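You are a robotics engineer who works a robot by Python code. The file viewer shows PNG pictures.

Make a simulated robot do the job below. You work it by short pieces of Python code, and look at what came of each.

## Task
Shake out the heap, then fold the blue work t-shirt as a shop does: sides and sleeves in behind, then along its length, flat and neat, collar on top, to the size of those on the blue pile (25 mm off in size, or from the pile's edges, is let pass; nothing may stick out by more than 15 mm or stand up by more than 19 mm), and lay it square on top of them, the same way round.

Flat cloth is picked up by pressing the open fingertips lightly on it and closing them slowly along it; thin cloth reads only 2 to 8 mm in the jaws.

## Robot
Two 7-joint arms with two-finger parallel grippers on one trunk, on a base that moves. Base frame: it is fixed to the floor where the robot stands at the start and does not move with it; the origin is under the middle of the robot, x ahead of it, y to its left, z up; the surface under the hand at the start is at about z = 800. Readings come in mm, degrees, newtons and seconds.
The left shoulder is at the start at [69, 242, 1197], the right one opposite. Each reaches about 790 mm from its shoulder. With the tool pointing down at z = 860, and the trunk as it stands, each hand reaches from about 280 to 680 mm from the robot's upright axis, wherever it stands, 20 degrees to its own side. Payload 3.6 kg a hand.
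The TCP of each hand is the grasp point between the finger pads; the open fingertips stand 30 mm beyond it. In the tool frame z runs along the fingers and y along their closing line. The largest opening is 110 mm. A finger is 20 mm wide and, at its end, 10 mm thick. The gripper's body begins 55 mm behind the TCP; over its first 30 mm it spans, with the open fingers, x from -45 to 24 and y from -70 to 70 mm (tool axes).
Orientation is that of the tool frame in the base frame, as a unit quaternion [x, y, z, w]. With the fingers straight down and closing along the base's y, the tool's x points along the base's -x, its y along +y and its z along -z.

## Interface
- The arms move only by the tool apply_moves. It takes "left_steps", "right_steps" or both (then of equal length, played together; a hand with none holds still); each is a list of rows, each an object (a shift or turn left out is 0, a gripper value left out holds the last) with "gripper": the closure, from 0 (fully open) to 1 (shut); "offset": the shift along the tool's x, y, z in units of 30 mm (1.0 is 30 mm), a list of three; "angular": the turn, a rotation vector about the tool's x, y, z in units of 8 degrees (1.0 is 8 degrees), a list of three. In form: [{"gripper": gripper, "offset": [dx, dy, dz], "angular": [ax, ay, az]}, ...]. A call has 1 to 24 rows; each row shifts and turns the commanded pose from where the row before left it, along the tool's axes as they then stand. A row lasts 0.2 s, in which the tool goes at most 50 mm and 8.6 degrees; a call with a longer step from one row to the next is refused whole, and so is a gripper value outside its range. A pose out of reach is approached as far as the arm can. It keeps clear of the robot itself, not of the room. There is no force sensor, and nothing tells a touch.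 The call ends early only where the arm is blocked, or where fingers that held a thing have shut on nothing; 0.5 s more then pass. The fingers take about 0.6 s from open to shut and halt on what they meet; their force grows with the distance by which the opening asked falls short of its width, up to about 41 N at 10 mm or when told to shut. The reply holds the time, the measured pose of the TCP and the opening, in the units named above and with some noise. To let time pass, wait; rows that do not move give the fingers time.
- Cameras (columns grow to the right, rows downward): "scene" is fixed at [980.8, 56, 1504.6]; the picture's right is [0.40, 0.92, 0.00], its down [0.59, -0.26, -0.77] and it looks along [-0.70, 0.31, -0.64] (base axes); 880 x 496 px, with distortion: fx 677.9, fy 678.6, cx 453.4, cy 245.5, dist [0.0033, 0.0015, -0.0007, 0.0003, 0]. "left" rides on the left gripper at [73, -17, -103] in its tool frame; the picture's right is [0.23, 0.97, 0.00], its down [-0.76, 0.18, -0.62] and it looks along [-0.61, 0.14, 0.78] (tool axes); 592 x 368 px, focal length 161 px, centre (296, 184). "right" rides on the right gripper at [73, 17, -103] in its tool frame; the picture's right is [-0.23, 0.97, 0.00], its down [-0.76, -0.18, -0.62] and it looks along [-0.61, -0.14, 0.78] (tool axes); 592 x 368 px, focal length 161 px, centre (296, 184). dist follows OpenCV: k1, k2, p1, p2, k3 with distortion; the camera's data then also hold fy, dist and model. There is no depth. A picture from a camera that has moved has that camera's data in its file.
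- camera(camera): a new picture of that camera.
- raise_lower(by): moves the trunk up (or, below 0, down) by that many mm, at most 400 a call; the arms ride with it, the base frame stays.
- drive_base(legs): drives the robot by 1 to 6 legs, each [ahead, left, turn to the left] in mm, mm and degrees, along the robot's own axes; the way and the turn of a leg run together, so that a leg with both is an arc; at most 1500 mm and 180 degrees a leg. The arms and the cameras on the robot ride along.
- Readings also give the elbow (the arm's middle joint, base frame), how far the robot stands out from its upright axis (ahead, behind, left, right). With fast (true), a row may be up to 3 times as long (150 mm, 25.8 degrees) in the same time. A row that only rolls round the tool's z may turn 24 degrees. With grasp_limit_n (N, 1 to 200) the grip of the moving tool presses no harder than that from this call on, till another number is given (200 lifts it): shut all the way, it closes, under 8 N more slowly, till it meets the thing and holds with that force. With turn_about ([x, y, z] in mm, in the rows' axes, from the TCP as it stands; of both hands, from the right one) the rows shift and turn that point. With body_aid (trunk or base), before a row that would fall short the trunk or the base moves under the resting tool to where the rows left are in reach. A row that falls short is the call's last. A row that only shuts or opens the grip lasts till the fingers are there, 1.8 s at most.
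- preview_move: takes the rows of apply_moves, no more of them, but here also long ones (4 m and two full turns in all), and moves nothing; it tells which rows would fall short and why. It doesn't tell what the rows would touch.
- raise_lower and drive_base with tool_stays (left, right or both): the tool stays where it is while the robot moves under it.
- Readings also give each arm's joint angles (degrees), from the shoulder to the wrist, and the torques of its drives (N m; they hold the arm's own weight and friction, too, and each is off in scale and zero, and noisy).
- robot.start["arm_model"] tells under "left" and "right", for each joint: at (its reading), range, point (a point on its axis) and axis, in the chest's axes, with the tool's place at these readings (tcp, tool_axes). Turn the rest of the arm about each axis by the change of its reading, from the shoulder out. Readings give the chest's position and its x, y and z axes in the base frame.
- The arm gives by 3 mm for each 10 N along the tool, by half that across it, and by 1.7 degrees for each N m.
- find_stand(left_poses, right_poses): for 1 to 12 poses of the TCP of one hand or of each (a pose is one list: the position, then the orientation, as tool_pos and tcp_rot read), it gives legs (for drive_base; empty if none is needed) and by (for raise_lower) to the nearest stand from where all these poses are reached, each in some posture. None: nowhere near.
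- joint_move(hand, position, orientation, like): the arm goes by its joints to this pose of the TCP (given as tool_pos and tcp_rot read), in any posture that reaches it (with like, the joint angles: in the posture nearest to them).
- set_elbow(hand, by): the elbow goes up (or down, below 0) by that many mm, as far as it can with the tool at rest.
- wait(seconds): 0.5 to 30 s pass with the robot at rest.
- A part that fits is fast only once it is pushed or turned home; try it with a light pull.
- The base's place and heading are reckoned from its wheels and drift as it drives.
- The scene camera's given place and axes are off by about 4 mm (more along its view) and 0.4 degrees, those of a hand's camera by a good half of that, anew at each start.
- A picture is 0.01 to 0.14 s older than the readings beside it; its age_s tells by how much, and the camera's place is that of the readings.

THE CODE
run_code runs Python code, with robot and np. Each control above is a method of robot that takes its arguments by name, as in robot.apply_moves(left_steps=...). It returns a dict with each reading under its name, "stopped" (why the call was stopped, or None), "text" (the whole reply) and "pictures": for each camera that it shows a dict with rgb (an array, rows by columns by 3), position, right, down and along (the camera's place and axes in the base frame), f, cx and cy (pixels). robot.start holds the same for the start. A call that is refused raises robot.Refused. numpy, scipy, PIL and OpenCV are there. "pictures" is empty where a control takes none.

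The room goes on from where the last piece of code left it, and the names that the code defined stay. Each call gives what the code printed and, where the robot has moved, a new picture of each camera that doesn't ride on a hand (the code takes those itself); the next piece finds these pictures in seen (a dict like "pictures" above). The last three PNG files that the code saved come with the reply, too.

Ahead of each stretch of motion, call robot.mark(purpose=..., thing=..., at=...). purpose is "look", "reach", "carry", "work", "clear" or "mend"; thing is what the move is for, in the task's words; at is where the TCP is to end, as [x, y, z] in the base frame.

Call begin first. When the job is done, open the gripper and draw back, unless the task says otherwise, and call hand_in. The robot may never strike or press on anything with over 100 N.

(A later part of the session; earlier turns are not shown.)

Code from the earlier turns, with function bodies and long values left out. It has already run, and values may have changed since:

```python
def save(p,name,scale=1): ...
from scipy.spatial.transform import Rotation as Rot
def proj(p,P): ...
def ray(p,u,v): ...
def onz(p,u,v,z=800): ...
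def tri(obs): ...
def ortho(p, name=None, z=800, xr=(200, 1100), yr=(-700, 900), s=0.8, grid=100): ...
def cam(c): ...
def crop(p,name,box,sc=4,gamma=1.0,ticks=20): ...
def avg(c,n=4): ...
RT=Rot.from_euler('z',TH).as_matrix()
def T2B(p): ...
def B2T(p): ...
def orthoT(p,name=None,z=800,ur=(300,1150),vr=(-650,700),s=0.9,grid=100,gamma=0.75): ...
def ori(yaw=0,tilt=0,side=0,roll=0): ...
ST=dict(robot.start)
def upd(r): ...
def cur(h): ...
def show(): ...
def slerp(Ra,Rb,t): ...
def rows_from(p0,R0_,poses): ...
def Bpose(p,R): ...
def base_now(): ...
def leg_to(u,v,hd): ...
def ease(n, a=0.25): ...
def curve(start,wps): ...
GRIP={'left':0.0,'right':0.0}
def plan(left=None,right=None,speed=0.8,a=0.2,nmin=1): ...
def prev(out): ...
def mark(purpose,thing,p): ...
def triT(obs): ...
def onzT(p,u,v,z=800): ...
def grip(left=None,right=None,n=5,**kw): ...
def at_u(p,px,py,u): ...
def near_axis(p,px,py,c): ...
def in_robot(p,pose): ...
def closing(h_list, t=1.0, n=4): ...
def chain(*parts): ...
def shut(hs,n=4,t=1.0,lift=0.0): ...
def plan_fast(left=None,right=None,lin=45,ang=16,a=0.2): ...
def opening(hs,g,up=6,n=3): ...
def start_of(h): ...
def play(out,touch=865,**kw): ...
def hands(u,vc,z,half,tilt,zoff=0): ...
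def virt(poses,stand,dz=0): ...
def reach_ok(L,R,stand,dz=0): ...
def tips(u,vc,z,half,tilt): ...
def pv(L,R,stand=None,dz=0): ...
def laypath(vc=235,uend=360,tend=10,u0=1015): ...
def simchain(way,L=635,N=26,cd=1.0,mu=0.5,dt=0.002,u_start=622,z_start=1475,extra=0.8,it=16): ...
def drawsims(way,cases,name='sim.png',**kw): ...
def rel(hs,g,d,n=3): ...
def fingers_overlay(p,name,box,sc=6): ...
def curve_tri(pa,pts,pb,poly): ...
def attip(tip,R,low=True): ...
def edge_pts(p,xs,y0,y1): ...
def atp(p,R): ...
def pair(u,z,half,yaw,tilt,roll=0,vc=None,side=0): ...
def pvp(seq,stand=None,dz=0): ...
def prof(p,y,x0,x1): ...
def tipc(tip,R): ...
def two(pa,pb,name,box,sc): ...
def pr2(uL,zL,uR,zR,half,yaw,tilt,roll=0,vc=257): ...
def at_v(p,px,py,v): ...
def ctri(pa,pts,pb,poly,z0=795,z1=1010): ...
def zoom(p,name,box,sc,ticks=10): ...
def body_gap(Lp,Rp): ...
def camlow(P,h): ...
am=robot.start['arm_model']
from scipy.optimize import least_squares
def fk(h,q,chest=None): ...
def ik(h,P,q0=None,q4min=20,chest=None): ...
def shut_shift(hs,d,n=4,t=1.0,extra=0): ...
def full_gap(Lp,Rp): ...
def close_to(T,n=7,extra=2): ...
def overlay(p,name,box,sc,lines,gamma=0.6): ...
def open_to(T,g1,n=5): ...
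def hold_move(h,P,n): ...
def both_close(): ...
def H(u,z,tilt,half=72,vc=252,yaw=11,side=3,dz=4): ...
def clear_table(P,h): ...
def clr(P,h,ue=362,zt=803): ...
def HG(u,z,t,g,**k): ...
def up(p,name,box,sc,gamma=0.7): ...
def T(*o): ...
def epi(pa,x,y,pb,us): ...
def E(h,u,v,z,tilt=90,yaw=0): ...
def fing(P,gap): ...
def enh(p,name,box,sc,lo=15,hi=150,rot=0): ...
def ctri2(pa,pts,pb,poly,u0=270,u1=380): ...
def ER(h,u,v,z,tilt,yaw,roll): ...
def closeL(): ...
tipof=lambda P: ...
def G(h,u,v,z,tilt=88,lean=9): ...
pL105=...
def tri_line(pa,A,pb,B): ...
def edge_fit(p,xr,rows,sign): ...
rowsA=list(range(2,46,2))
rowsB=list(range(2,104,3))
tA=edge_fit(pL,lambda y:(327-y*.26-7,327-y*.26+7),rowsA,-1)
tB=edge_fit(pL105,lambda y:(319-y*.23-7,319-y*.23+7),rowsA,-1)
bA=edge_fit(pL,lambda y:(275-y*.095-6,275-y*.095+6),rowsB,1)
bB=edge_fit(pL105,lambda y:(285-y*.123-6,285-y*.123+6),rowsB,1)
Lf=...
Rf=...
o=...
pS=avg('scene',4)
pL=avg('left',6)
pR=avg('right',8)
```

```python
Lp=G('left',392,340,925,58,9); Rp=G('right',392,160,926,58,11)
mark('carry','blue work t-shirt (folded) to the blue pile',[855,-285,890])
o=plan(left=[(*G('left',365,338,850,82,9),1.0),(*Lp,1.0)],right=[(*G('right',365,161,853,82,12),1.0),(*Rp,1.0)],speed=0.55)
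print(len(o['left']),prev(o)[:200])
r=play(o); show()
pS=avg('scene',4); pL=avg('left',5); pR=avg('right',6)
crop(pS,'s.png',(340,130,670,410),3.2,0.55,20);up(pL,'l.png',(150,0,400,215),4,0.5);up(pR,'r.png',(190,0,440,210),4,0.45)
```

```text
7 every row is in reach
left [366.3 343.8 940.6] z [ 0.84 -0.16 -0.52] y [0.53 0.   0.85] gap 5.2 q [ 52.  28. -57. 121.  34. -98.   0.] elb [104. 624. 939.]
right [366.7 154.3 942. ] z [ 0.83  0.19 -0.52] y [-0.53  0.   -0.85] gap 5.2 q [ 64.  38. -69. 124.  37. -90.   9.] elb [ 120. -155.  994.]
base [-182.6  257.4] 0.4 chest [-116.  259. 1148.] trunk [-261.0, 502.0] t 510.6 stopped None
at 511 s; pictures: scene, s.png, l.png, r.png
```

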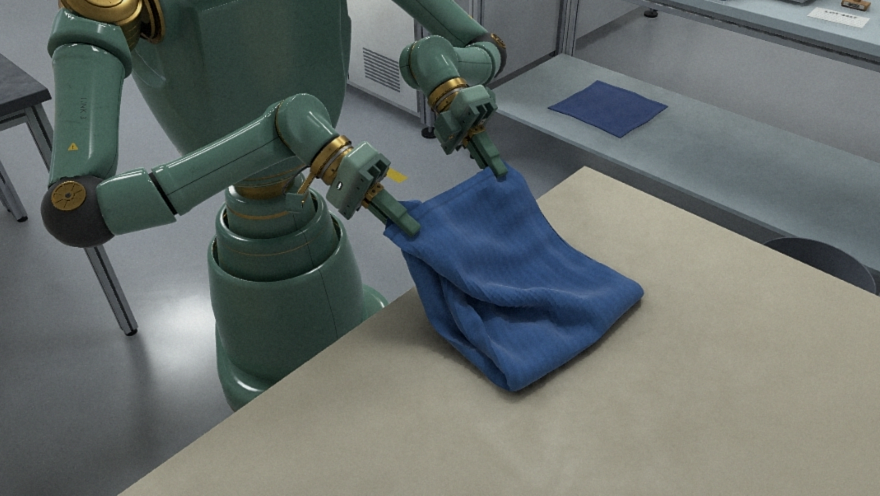

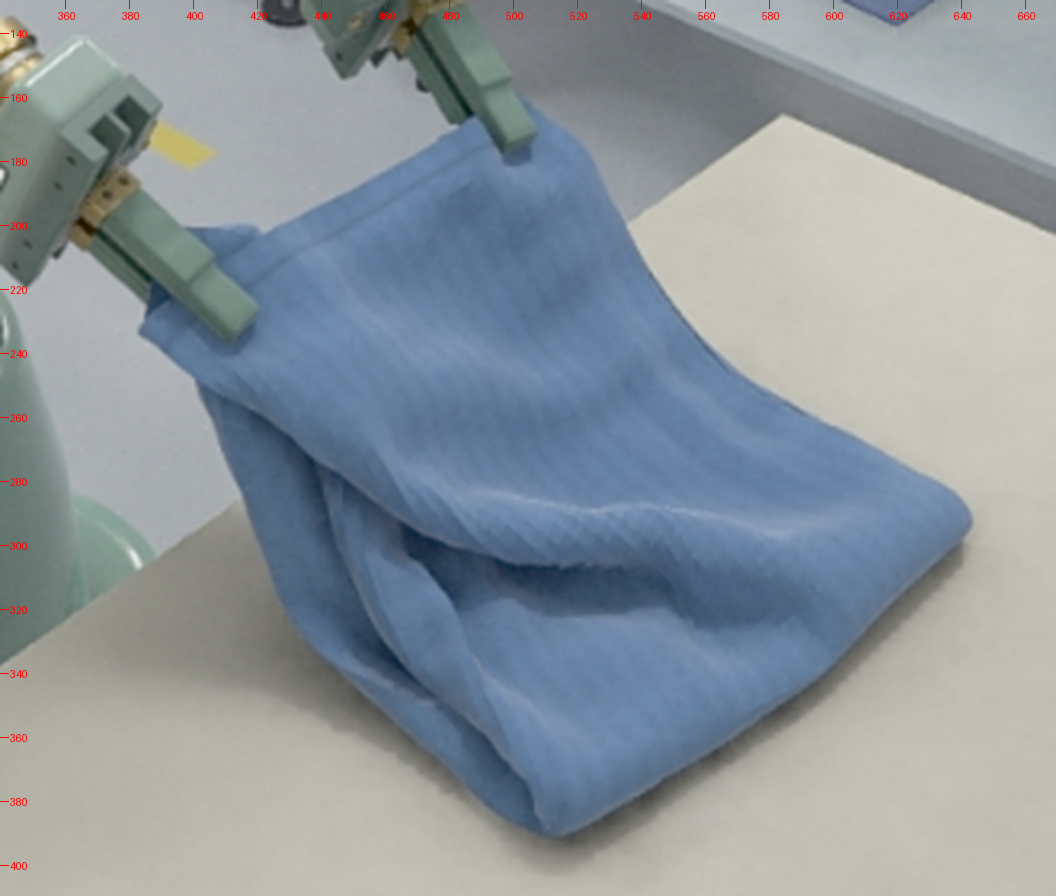

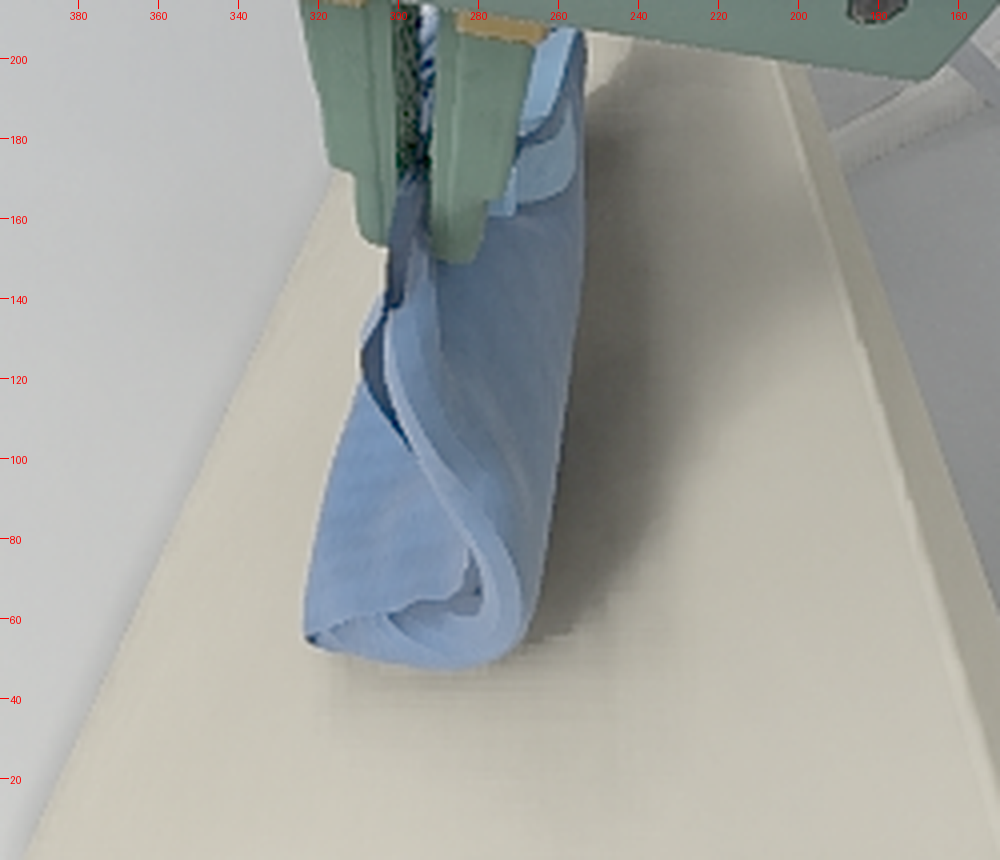

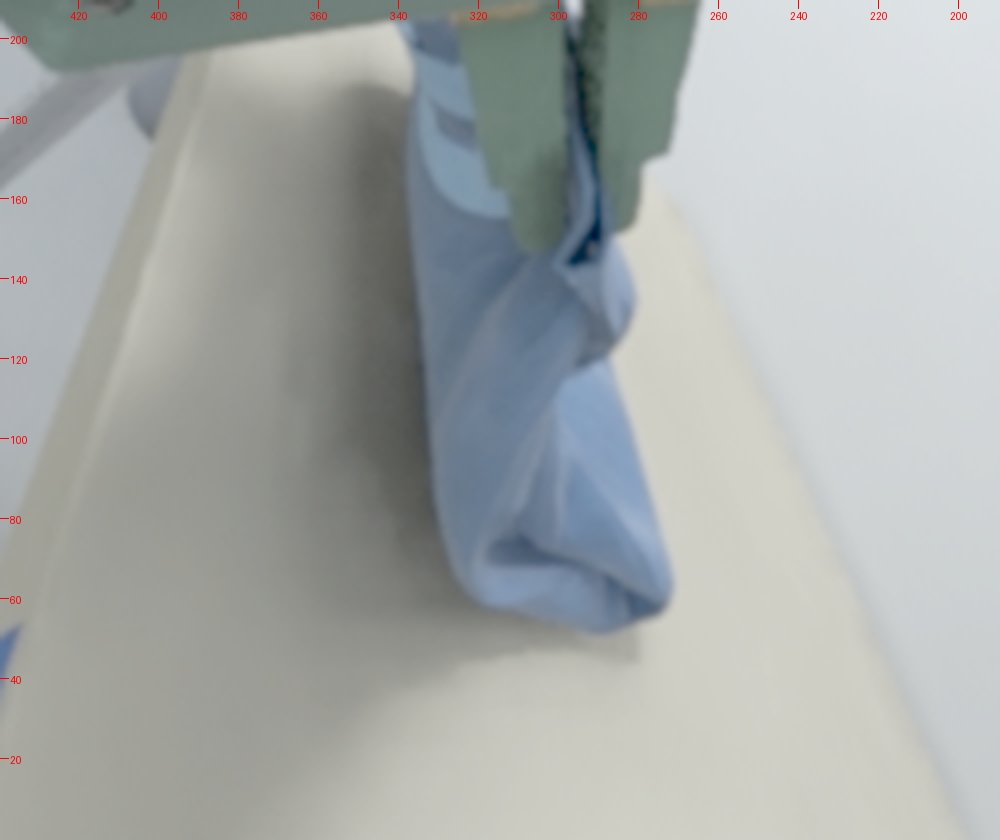

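```python
VC=-285
def pair(u,z,tilt,vc=VC,half=90,ll=9,lr=11): return G('left',u,vc+half,z,tilt,ll),G('right',u,vc-half,z,tilt,lr)
def chest_at(stand,dz):
    p,h=base_now(); Rz=Rot.from_euler('z',stand[2]-h,degrees=True).as_matrix()
    cp=B2T(ST['chest position']); C=RT.T@np.array(ST['chest axes']).T
    return np.array([stand[0],stand[1],0])+Rz@(cp-np.array([p[0],p[1],0]))+[0,0,dz], Rz@C
def mintilt(stand,dz,u,z):
    ch=chest_at(stand,dz); out=[]
    for i,h in enumerate(('left','right')):
        for t in range(-20,70,3):
            q,e=ik(h,pair(u,z,t)[i],q0=[90,30,-70,40,60,-70,20],chest=ch)
            if e<1.5: out.append(t); break
        else: out.append(None)
    return out
for stand in [(205,20,-18),(205,-40,-12),(205,-80,-10),(205,-120,-8),(205,-120,0),(220,-80,-10)]:
    print(stand,[(dz,mintilt(stand,dz,852,880),mintilt(stand,dz,925,885)) for dz in(0,100)])
```

```text
(205, 20, -18) [(0, [10, 19], [31, 46]), (100, [16, 25], [43, None])]
(205, -40, -12) [(0, [7, 7], [25, 28]), (100, [10, 13], [34, 37])]
(205, -80, -10) [(0, [1, 4], [22, 25]), (100, [7, 10], [28, 31])]
(205, -120, -8) [(0, [-2, 1], [19, 22]), (100, [4, 4], [25, 25])]
(205, -120, 0) [(0, [10, -8], [31, 10]), (100, [16, -5], [40, 16])]
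(220, -80, -10) [(0, [-2, 1], [19, 19]), (100, [4, 4], [25, 25])]
at 511 s; pictures: none, as the robot has not moved
```

```python
show()
print(base_now())
ps=cam('scene'); pl=cam('left'); pr=cam('right')
from PIL import Image
Image.fromarray(ps['rgb']).resize((1760,992),Image.LANCZOS).save('s.png')
up(pl,'l.png',(0,0,592,368),2,1.0)
up(pr,'r.png',(0,0,592,368),2,1.0)
```

```text
left [366.3 343.8 940.6] z [ 0.84 -0.16 -0.52] y [0.53 0.   0.85] gap 5.2 q [ 52.  28. -57. 121.  34. -98.   0.] elb [104. 624. 939.]
right [366.7 154.3 942. ] z [ 0.83  0.19 -0.52] y [-0.53  0.   -0.85] gap 5.2 q [ 64.  38. -69. 124.  37. -90.   9.] elb [ 120. -155.  994.]
base [-182.6  257.4] 0.4 chest [-116.  259. 1148.] trunk [-261.0, 502.0] t 510.6 stopped None
(array([-182.60300618,  257.41593217]), np.float64(0.3500000000000014))
at 511 s; pictures: s.png, l.png, r.png
```

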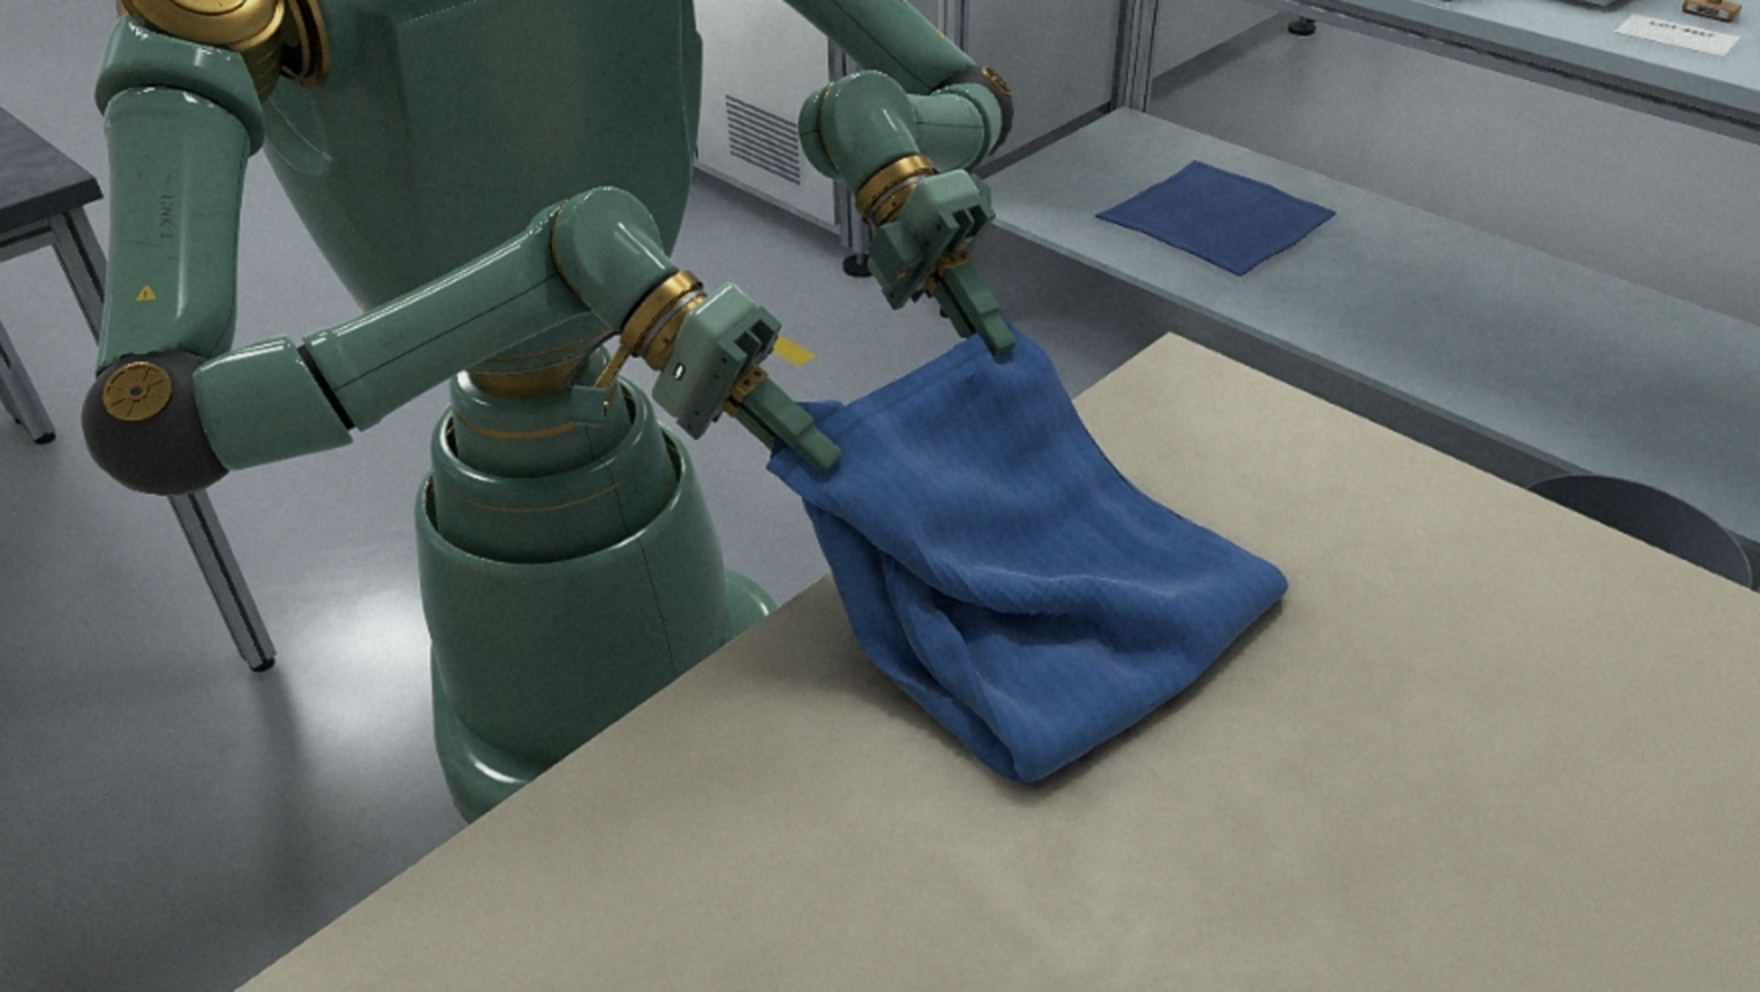

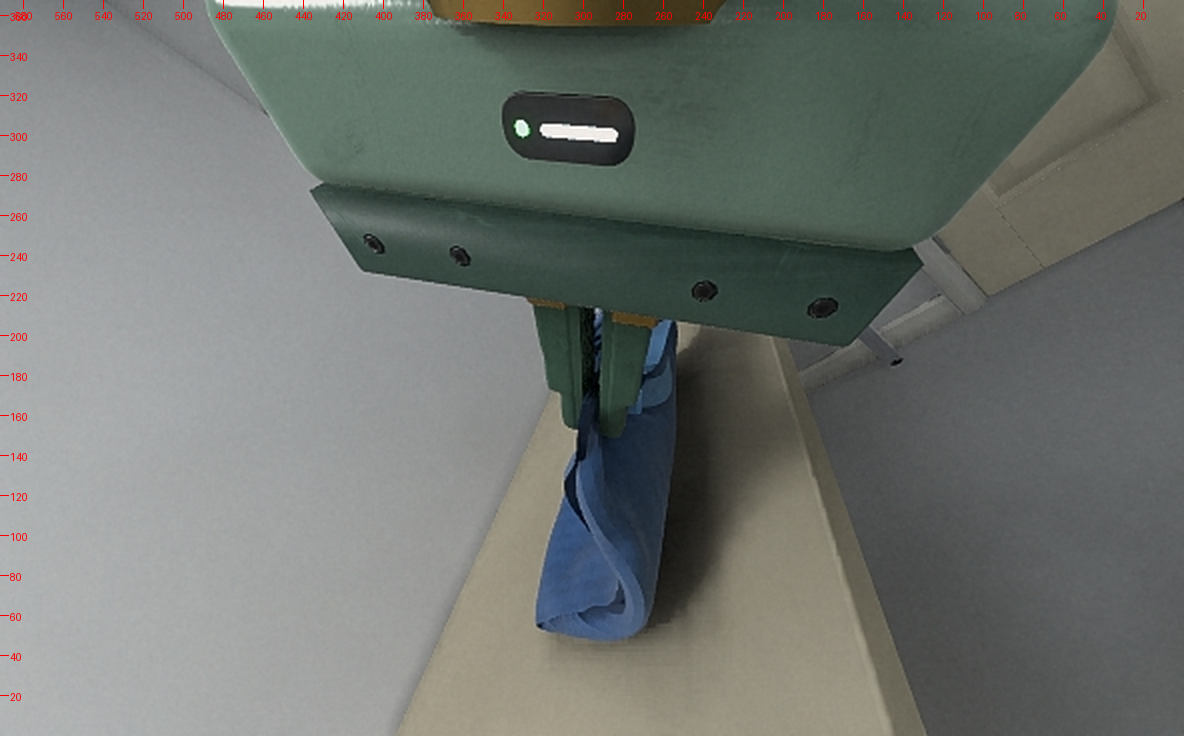

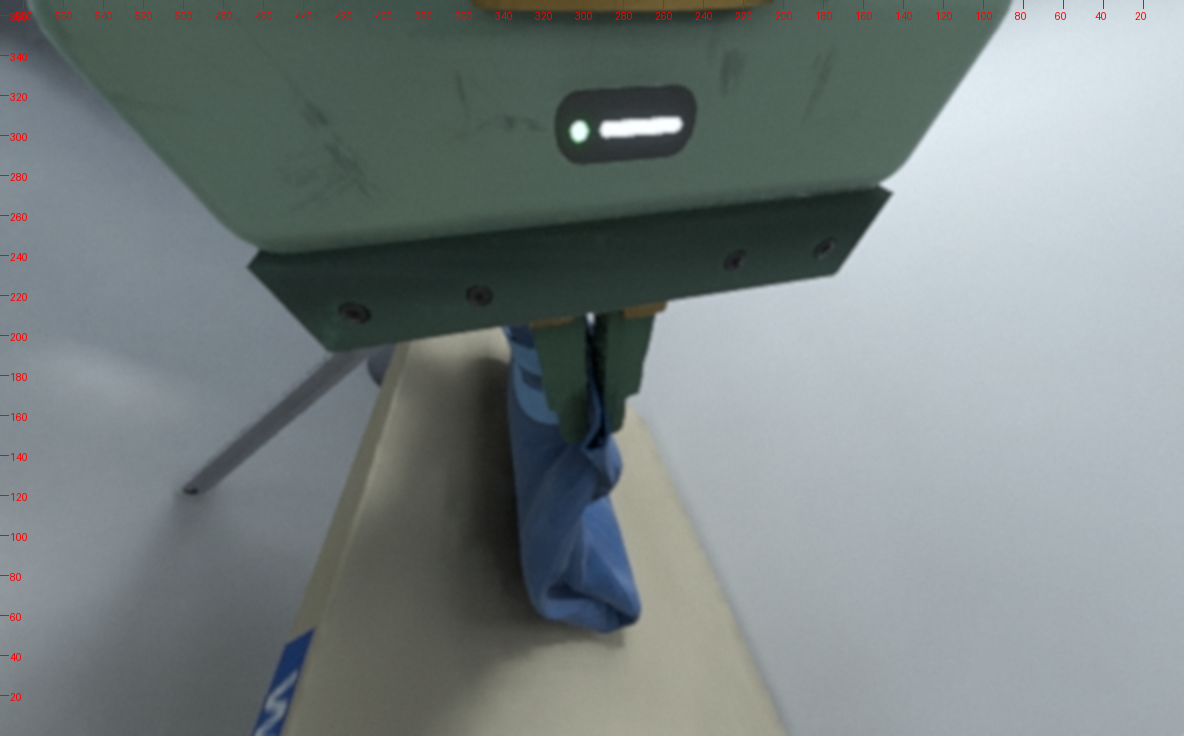

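```python
qL=np.array(ST['left_joint angles'],float); qR=np.array(ST['right_joint angles'],float)
print(qL,qR)
print(am['right']['range'])
def run_ik(h,poses,q0,chest):
    q=np.array(q0,float); res=[]
    for P in poses:
        q,e=ik(h,P,q,chest=chest); _,_,J=fk(h,q,chest); res.append((q.copy(),e,J))
    return res
path=[(580,1180,10),(580,1150,10),(640,1110,10),(700,1060,10),(800,950,12),(852,880,15),(890,882,22),(925,885,28),(925,960,30)]
for stand in [(205,-40,-12),(205,-80,-10),(205,-120,-8)]:
  for dz in (0,100):
    ch=chest_at(stand,dz)
    print(stand,dz)
    for i,h in enumerate(('left','right')):
        res=run_ik(h,[pair(*p)[i] for p in path],[90,40,-70,100,60,-70,20],ch)
        print(' ',h,' '.join('e%.0f elb(%.0f,%.0f,%.0f)'%(r[1],*r[2][3]) for r in res))
```

```text
[ 52.1  27.6 -56.8 121.3  34.4 -97.7   0.4] [ 63.5  38.3 -69.3 123.5  37.  -89.6   9.4]
[[-66.0, 170.0], [-23.0, 147.0], [-147.0, 147.0], [2.0, 144.0], [-164.0, 164.0], [-164.0, 164.0], [-172.0, 172.0]]
(205, -40, -12) 0
  left e0 elb(580,121,1337) e0 elb(591,122,1323) e0 elb(616,126,1283) e0 elb(634,125,1239) e0 elb(645,107,1161) e0 elb(636,79,1118) e0 elb(631,65,1117) e0 elb(621,44,1113) e0 elb(630,61,1153)
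  right e13 elb(320,-565,1278) e0 elb(317,-571,1267) e0 elb(360,-560,1256) e0 elb(404,-543,1236) e0 elb(477,-495,1177) e0 elb(511,-447,1130) e0 elb(522,-424,1121) e1 elb(538,-380,1110) e0 elb(528,-414,1152)
(205, -40, -12) 100
  left e0 elb(612,120,1388) e0 elb(620,118,1371) e0 elb(637,127,1329) e0 elb(647,128,1284) e0 elb(642,102,1208) e0 elb(616,54,1165) e0 elb(599,23,1162) e12 elb(600,25,1162) e0 elb(621,45,1204)
  right e0 elb(336,-589,1285) e0 elb(331,-592,1271) e0 elb(372,-577,1251) e0 elb(412,-554,1225) e0 elb(474,-487,1173) e0 elb(513,-411,1149) e5 elb(526,-379,1155) e20 elb(527,-378,1158) e0 elb(532,-389,1192)
(205, -80, -10) 0
  left e0 elb(576,122,1341) e0 elb(587,123,1326) e0 elb(611,126,1286) e0 elb(630,125,1240) e0 elb(643,106,1161) e0 elb(638,81,1118) e0 elb(635,69,1116) e0 elb(631,53,1113) e0 elb(636,66,1153)
  right e11 elb(341,-596,1285) e0 elb(339,-602,1274) e0 elb(379,-591,1261) e0 elb(422,-574,1240) e0 elb(489,-529,1179) e0 elb(519,-488,1133) e0 elb(528,-471,1125) e0 elb(538,-445,1116) e0 elb(531,-464,1155)
(205, -80, -10) 100
  left e0 elb(608,121,1392) e0 elb(616,119,1375) e0 elb(633,127,1332) e0 elb(642,128,1286) e0 elb(641,101,1209) e0 elb(624,60,1166) e0 elb(617,41,1164) e0 elb(600,5,1158) e0 elb(630,54,1204)
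  right e0 elb(362,-620,1292) e0 elb(358,-623,1277) e0 elb(395,-608,1256) e0 elb(431,-585,1228) e0 elb(486,-523,1173) e0 elb(515,-460,1144) e0 elb(527,-433,1145) e5 elb(539,-398,1152) e0 elb(531,-448,1179)
(205, -120, -8) 0
  left e0 elb(568,123,1341) e0 elb(579,124,1327) e0 elb(603,126,1286) e0 elb(622,124,1240) e0 elb(637,104,1160) e0 elb(635,79,1117) e0 elb(634,68,1115) e0 elb(631,54,1112) e0 elb(635,65,1151)
  right e8 elb(366,-624,1293) e0 elb(365,-631,1281) e0 elb(404,-619,1265) e0 elb(443,-603,1241) e0 elb(504,-560,1179) e0 elb(530,-522,1134) e0 elb(537,-507,1126) e0 elb(546,-487,1118) e0 elb(540,-502,1157)
(205, -120, -8) 100
  left e0 elb(600,123,1393) e0 elb(609,121,1376) e0 elb(625,128,1332) e0 elb(634,127,1286) e0 elb(636,99,1209) e0 elb(624,60,1166) e0 elb(621,44,1164) e0 elb(614,21,1160) e0 elb(631,54,1204)
  right e0 elb(392,-647,1302) e0 elb(390,-651,1286) e0 elb(423,-636,1262) e0 elb(454,-614,1232) e0 elb(500,-554,1175) e0 elb(524,-499,1143) e0 elb(532,-477,1142) e0 elb(543,-445,1144) e0 elb(538,-488,1173)
at 511 s; pictures: none, as the robot has not moved
```

```python
def ik_elb(h,P,chest,ez,q0):
    q0=np.array(q0,float); rg=np.array(am[h]['range'],float); rg[:,0]+=3; rg[:,1]-=3; rg[3,0]=15
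    def f(q):
        p,R,J=fk(h,q,chest); return np.r_[p-P[0],Rot.from_matrix(R.T@P[1]).as_rotvec()*600,(J[3][2]-ez)*0.2,(q-q0)*0.01]
    s=least_squares(f,np.clip(q0,rg[:,0]+.1,rg[:,1]-.1),bounds=(rg[:,0],rg[:,1])); return s.x,np.linalg.norm(s.fun[:6]),fk(h,s.x,chest)[2]
for stand in [(205,20,-18),(205,-40,-12),(205,0,-8),(205,-40,0)]:
  for dz in (0,100):
    ch=chest_at(stand,dz)
    for tilt in (10,35):
      P=pair(580,1160,tilt)[1]
      s=''
      for ez in (1250,1150,1050,980):
        q,e,J=ik_elb('right',P,ch,ez+dz,[90,40,-70,100,60,-70,20])
        s+=' | e%.0f elb(%.0f,%.0f,%.0f) q6 %.0f'%(e,*J[3],q[5])
      print(stand,dz,tilt,s)
```

```text
(205, 20, -18) 0 10  | e0 elb(300,-517,1250) q6 -123 | e6 elb(322,-521,1212) q6 -135 | e12 elb(329,-521,1199) q6 -139 | e16 elb(332,-521,1191) q6 -141
(205, 20, -18) 0 35  | e0 elb(204,-531,1250) q6 -82 | e0 elb(274,-543,1150) q6 -115 | e1 elb(353,-508,1081) q6 -161 | e4 elb(353,-507,1077) q6 -161
(205, 20, -18) 100 10  | e0 elb(274,-524,1350) q6 -94 | e0 elb(308,-534,1250) q6 -125 | e2 elb(345,-512,1182) q6 -160 | e5 elb(345,-511,1178) q6 -161
(205, 20, -18) 100 35  | e0 elb(191,-532,1344) q6 -60 | e0 elb(214,-549,1250) q6 -84 | e0 elb(266,-530,1150) q6 -117 | e0 elb(332,-475,1082) q6 -161
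(205, -40, -12) 0 10  | e0 elb(332,-573,1250) q6 -121 | e8 elb(350,-576,1222) q6 -128 | e14 elb(358,-576,1207) q6 -132 | e18 elb(363,-576,1198) q6 -134
(205, -40, -12) 0 35  | e0 elb(240,-589,1250) q6 -84 | e0 elb(325,-595,1150) q6 -121 | e2 elb(392,-562,1092) q6 -160 | e5 elb(392,-561,1088) q6 -161
(205, -40, -12) 100 10  | e0 elb(305,-581,1350) q6 -93 | e0 elb(344,-589,1250) q6 -123 | e2 elb(380,-566,1183) q6 -154 | e5 elb(381,-565,1179) q6 -155
(205, -40, -12) 100 35  | e2 elb(233,-597,1322) q6 -69 | e0 elb(255,-606,1250) q6 -88 | e0 elb(311,-584,1150) q6 -121 | e0 elb(364,-534,1088) q6 -161
(205, 0, -8) 0 10  | e7 elb(303,-537,1261) q6 -115 | e12 elb(320,-545,1232) q6 -124 | e18 elb(330,-547,1214) q6 -128 | e22 elb(336,-548,1205) q6 -131
(205, 0, -8) 0 35  | e2 elb(250,-559,1197) q6 -99 | e0 elb(289,-562,1150) q6 -116 | e2 elb(369,-537,1087) q6 -156 | e5 elb(369,-536,1083) q6 -157
(205, 0, -8) 100 10  | e0 elb(284,-545,1347) q6 -94 | e0 elb(321,-557,1250) q6 -123 | e2 elb(357,-542,1187) q6 -152 | e6 elb(357,-541,1182) q6 -153
(205, 0, -8) 100 35  | e0 elb(194,-539,1350) q6 -58 | e0 elb(221,-562,1250) q6 -85 | e5 elb(225,-562,1226) q6 -91 | e9 elb(222,-561,1220) q6 -91
(205, -40, 0) 0 10  | e23 elb(347,-575,1236) q6 -119 | e23 elb(345,-577,1232) q6 -120 | e24 elb(344,-579,1227) q6 -120 | e27 elb(350,-580,1216) q6 -123
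(205, -40, 0) 0 35  | e0 elb(225,-569,1250) q6 -82 | e1 elb(307,-594,1162) q6 -114 | e5 elb(304,-594,1156) q6 -114 | e8 elb(303,-594,1153) q6 -114
(205, -40, 0) 100 10  | e3 elb(330,-589,1288) q6 -110 | e0 elb(345,-590,1250) q6 -122 | e3 elb(378,-578,1194) q6 -145 | e7 elb(379,-576,1189) q6 -146
(205, -40, 0) 100 35  | e22 elb(217,-567,1350) q6 -61 | e22 elb(252,-592,1251) q6 -88 | e22 elb(284,-590,1191) q6 -106 | e22 elb(281,-589,1185) q6 -107
at 511 s; pictures: none, as the robot has not moved
```

```python
for stand in [(205,-40,-12),(205,-80,-10),(100,-20,-12),(60,-60,-10)]:
  for dz in (0,100):
    ch=chest_at(stand,dz)
    for (u,z,tilt) in ((580,1160,15),(700,1060,15),(800,950,15)):
      P=pair(u,z,tilt)[1]
      s=''
      for ez in (1200,1300,1350,1400,1440):
        q,e,J=ik_elb('right',P,ch,ez+dz,[90,60,-70,100,60,-70,20])
        s+=' | e%.0f (%.0f,%.0f,%.0f)'%(e,*J[3])
      print(stand,dz,u,s, q.round())
```

```text
(205, -40, -12) 0 580  | e0 (354,-580,1200) | e0 (283,-562,1300) | e1 (278,-555,1312) | e3 (279,-554,1314) | e5 (280,-553,1315) [ 167.   56. -129.  111.  157.  -95.  -29.]
(205, -40, -12) 0 700  | e0 (400,-556,1200) | e0 (378,-527,1300) | e0 (375,-501,1335) | e1 (375,-501,1335) | e2 (375,-500,1336) [ 153.   37. -144.   97.  152.  -65.  -54.]
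(205, -40, -12) 0 800  | e0 (469,-498,1200) | e1 (477,-457,1265) | e2 (476,-458,1266) | e4 (475,-458,1267) | e5 (475,-458,1268) [ 130.   24. -144.   73.  156.  -56.  -68.]
(205, -40, -12) 100 580  | e0 (306,-594,1300) | e0 (276,-563,1399) | e2 (278,-561,1402) | e4 (279,-560,1404) | e6 (280,-559,1406) [ 167.   56. -144.  123.  141.  -73.  -36.]
(205, -40, -12) 100 700  | e0 (394,-560,1300) | e0 (401,-518,1390) | e1 (401,-517,1391) | e3 (402,-517,1392) | e4 (402,-516,1392) [ 142.   39. -144.  102.  136.  -52.  -52.]
(205, -40, -12) 100 800  | e0 (496,-464,1300) | e3 (497,-458,1310) | e5 (496,-458,1311) | e6 (496,-459,1312) | e7 (495,-459,1313) [ 119.   23. -144.   71.  149.  -45.  -71.]
(205, -80, -10) 0 580  | e0 (386,-608,1200) | e0 (308,-597,1300) | e1 (298,-588,1318) | e3 (299,-587,1320) | e4 (299,-586,1321) [ 167.   55. -126.  116.  156.  -93.  -22.]
(205, -80, -10) 0 700  | e0 (420,-587,1200) | e0 (395,-561,1300) | e0 (388,-529,1344) | e1 (388,-528,1345) | e2 (388,-527,1345) [ 155.   35. -144.  102.  150.  -62.  -48.]
(205, -80, -10) 0 800  | e0 (482,-533,1200) | e1 (487,-486,1275) | e2 (487,-486,1276) | e3 (486,-486,1277) | e5 (485,-486,1277) [ 132.   24. -144.   79.  152.  -52.  -62.]
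(205, -80, -10) 100 580  | e0 (337,-627,1300) | e0 (301,-599,1400) | e2 (300,-592,1411) | e4 (302,-590,1414) | e6 (304,-588,1416) [ 167.   54. -142.  128.  139.  -69.  -29.]
(205, -80, -10) 100 700  | e0 (415,-591,1300) | e0 (419,-544,1399) | e1 (419,-544,1399) | e3 (419,-543,1400) | e4 (419,-542,1401) [ 143.   38. -144.  106.  132.  -49.  -44.]
(205, -80, -10) 100 800  | e0 (506,-501,1300) | e3 (510,-486,1318) | e4 (509,-486,1320) | e6 (509,-487,1321) | e7 (508,-487,1322) [ 121.   23. -144.   77.  143.  -42.  -63.]
(100, -20, -12) 0 580  | e0 (314,-523,1200) | e0 (260,-514,1300) | e0 (245,-489,1343) | e2 (244,-488,1344) | e3 (243,-488,1345) [ 158.   40. -136.   89.  161.  -87.  -48.]
(100, -20, -12) 0 700  | e0 (368,-473,1200) | e0 (356,-442,1288) | e2 (354,-442,1290) | e4 (353,-442,1291) | e6 (352,-443,1293) [ 136.   26. -136.   64.  161.  -77.  -62.]
(100, -20, -12) 0 800  | e24 (436,-353,1157) | e25 (434,-361,1164) | e26 (432,-366,1168) | e27 (430,-371,1173) | e29 (428,-374,1176) [ 110.   11. -127.   26.  161.  -82.  -73.]
(100, -20, -12) 100 580  | e0 (275,-548,1300) | e0 (254,-517,1400) | e1 (253,-499,1426) | e2 (253,-498,1427) | e3 (253,-498,1428) [ 154.   42. -144.   99.  150.  -67.  -54.]
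(100, -20, -12) 100 700  | e0 (363,-479,1300) | e1 (370,-441,1363) | e3 (369,-442,1364) | e4 (369,-442,1365) | e5 (368,-442,1366) [ 130.   25. -144.   69.  159.  -59.  -71.]
(100, -20, -12) 100 800  | e29 (434,-354,1210) | e31 (433,-363,1219) | e32 (432,-368,1223) | e34 (431,-372,1228) | e35 (430,-375,1232) [ 102.   11. -132.   27.  161.  -69.  -80.]
(60, -60, -10) 0 580  | e0 (319,-532,1200) | e0 (266,-529,1300) | e0 (249,-503,1345) | e2 (248,-503,1346) | e3 (247,-503,1347) [ 154.   35. -133.   83.  161.  -86.  -45.]
(60, -60, -10) 0 700  | e0 (368,-469,1200) | e1 (355,-447,1272) | e3 (353,-448,1274) | e5 (351,-449,1276) | e7 (350,-450,1278) [ 131.   21. -132.   55.  161.  -80.  -59.]
(60, -60, -10) 0 800  | e46 (410,-371,1157) | e46 (410,-372,1159) | e46 (409,-375,1161) | e47 (408,-378,1164) | e47 (407,-380,1167) [ 108.    7. -126.   20.  161.  -83.  -71.]
(60, -60, -10) 100 580  | e0 (283,-562,1300) | e0 (261,-533,1400) | e0 (257,-506,1436) | e1 (257,-506,1436) | e2 (257,-505,1437) [ 152.   35. -144.   94.  153.  -64.  -53.]
(60, -60, -10) 100 700  | e0 (363,-478,1300) | e3 (365,-448,1348) | e5 (364,-448,1351) | e7 (362,-449,1354) | e9 (361,-449,1356) [ 127.   20. -143.   62.  161.  -61.  -68.]
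(60, -60, -10) 100 800  | e51 (408,-370,1210) | e52 (408,-374,1214) | e52 (408,-377,1217) | e53 (407,-379,1220) | e53 (407,-382,1223) [ 100.    7. -131.   21.  161.  -71.  -77.]
at 511 s; pictures: none, as the robot has not moved
```

```python
import itertools
def worst_elb(stand,dz,u=585,z=1160,tilt=15,lr=11):
    ch=chest_at(stand,dz); P=pair(u,z,tilt,lr=lr)[1]
    q,e,J=ik_elb('right',P,ch,1230+dz*0.7,[90,40,-70,100,60,-70,20]); return J[3][1],e
for v,hd in itertools.product((10,40,70),(-10,-15,-20)):
    st=(212,v,hd)
    print(st,'elb %.0f e%.0f'%worst_elb(st,0),'end',mintilt(st,0,852,880),'sweep',mintilt(st,0,915,890))
```

```text
(212, 10, -10) elb -539 e0 end [19, 7] sweep [37, 25]
(212, 10, -15) elb -537 e0 end [10, 13] sweep [28, 31]
(212, 10, -20) elb -533 e0 end [1, 19] sweep [19, 40]
(212, 40, -10) elb -511 e0 end [31, 10] sweep [61, 28]
(212, 40, -15) elb -510 e0 end [16, 16] sweep [37, 34]
(212, 40, -20) elb -506 e0 end [10, 22] sweep [25, 43]
(212, 70, -10) elb -482 e0 end [None, 13] sweep [None, 31]
(212, 70, -15) elb -482 e0 end [28, 19] sweep [55, 40]
(212, 70, -20) elb -478 e0 end [16, 25] sweep [37, 49]
at 511 s; pictures: none, as the robot has not moved
```

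```python
mark('carry','folded blue work t-shirt',(410,250,1190))
o=plan(left=[(*G('left',405,340,1040,36,9),1.0),(*G('left',410,340,1165,15,9),1.0)],
       right=[(*G('right',405,160,1041,36,11),1.0),(*G('right',410,160,1166,15,11),1.0)],speed=0.5)
print(len(o['left']),GRIP); print(prev(o))
for P in [(410,250,1165),(410,250,870),(277,50,1165),(277,50,870)]: print(P,proj(ps,T2B(P)))
```

```text
11 {'left': 1.0, 'right': 1.0}
every row is in reach
(410, 250, 1165) [473.02404046  45.62977503]
(410, 250, 870) [469.29177176 236.37933056]
(277, 50, 1165) [268.61843914  65.89758701]
(277, 50, 870) [305.15340265 261.03028922]
at 511 s; pictures: scene
```

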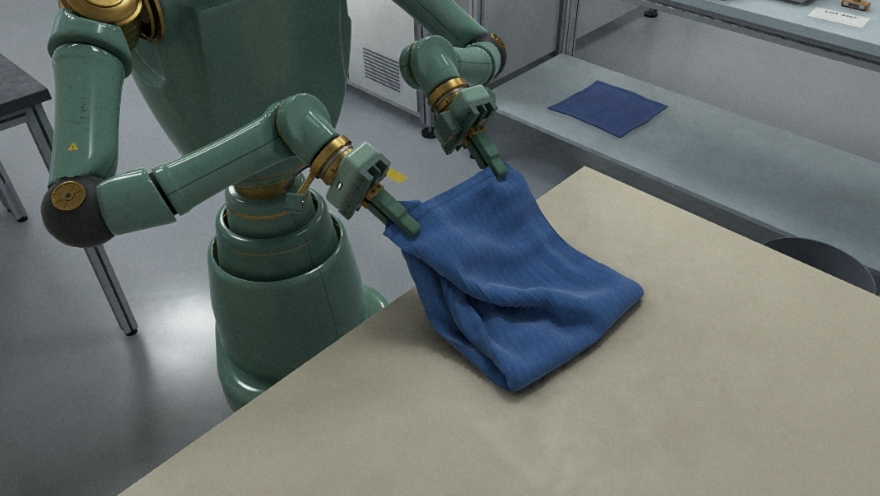

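```python
r=play(o); show()
ps=avg('scene',3); pl=cam('left'); pr=cam('right')
crop(ps,'s.png',(340,0,620,290),4,0.8)
up(pl,'l.png',(180,0,420,240),4,0.8)
up(pr,'r.png',(180,0,420,240),4,0.8)
```

```text
left [ 403.3  344.7 1193.4] z [ 0.26 -0.16 -0.95] y [ 0.97 -0.    0.26] gap 4.9 q [ 110.   15.  -58.   71.  134. -142.   18.] elb [ 204.  558. 1209.]
right [ 401.8  154.2 1194.3] z [ 0.26  0.19 -0.95] y [-0.97  0.   -0.26] gap 5.2 q [ 114.   22.  -66.   74.  136. -130.   10.] elb [ 193.  -72. 1226.]
base [-182.6  257.4] 0.4 chest [-116.  259. 1148.] trunk [-261.0, 502.0] t 514.1 stopped None
at 515 s; pictures: scene, s.png, l.png, r.png
```

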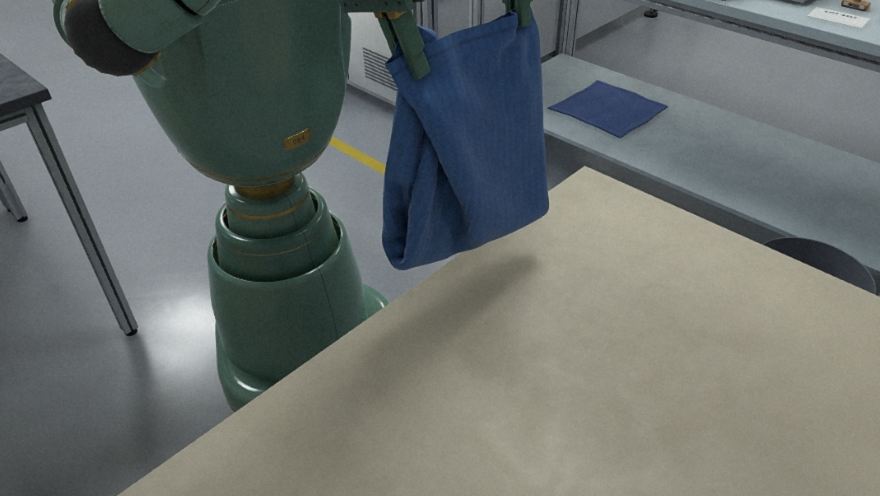

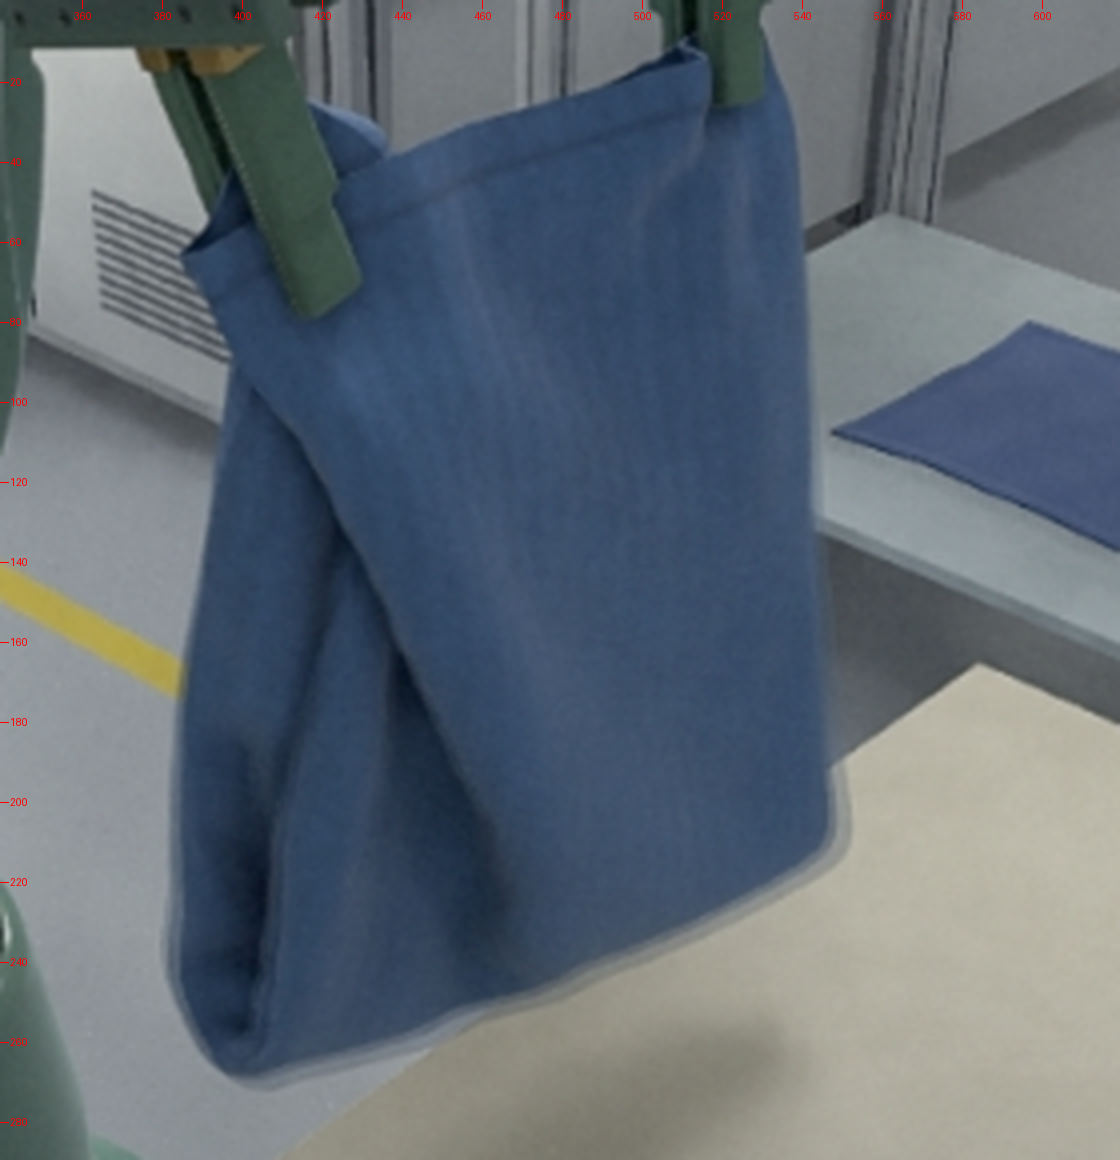

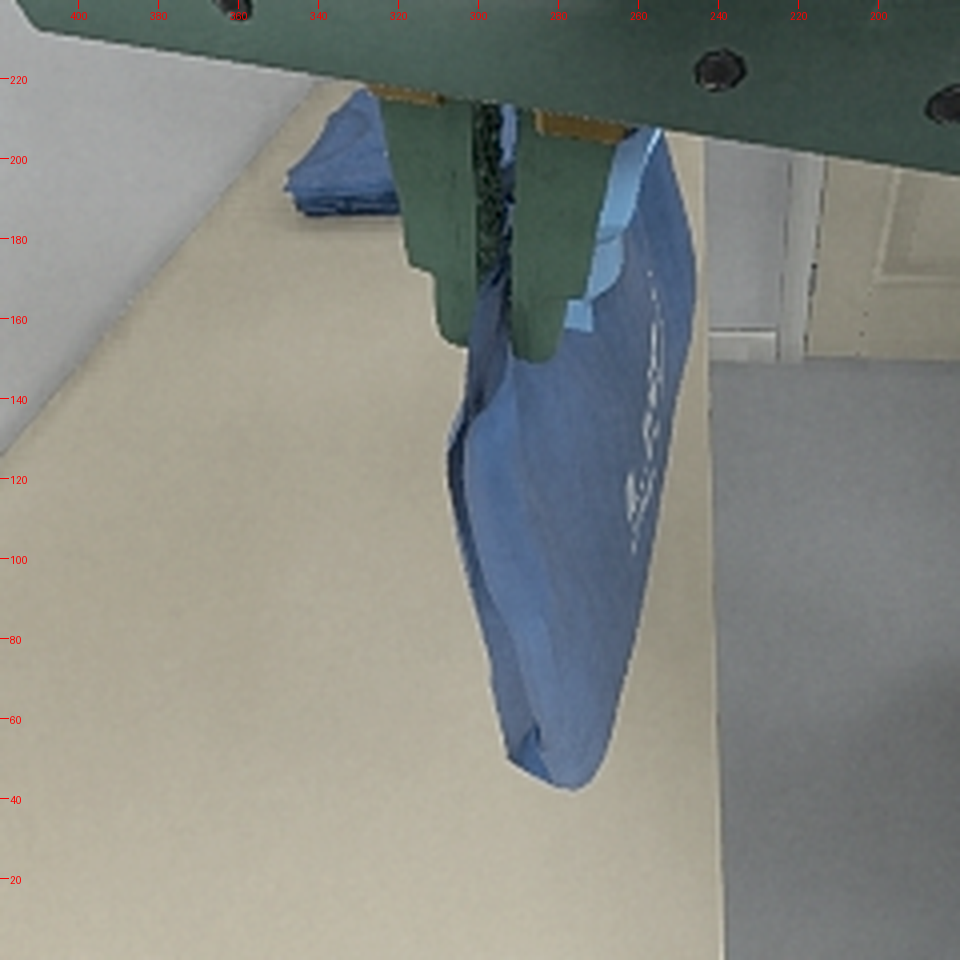

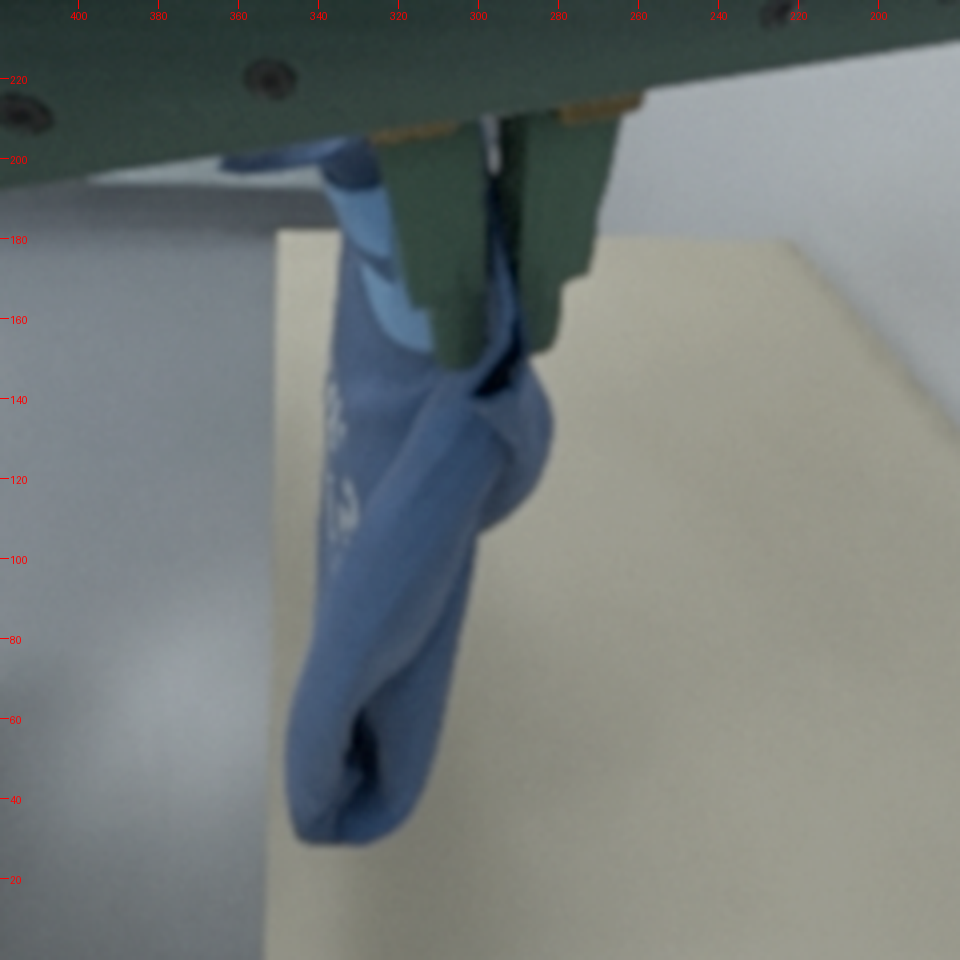

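```python
import time
time.sleep(2)
ps=avg('scene',4); pl=avg('left',3); pr=avg('right',3)
enh(ps,'s.png',(360,0,570,285),5,15,130,0)
enh(pr,'r.png',(260,15,370,215),6,10,170,180)
enh(pl,'l.png',(230,30,350,225),6,10,190,180)
```

```text
at 515 s; pictures: s.png, r.png, l.png
```

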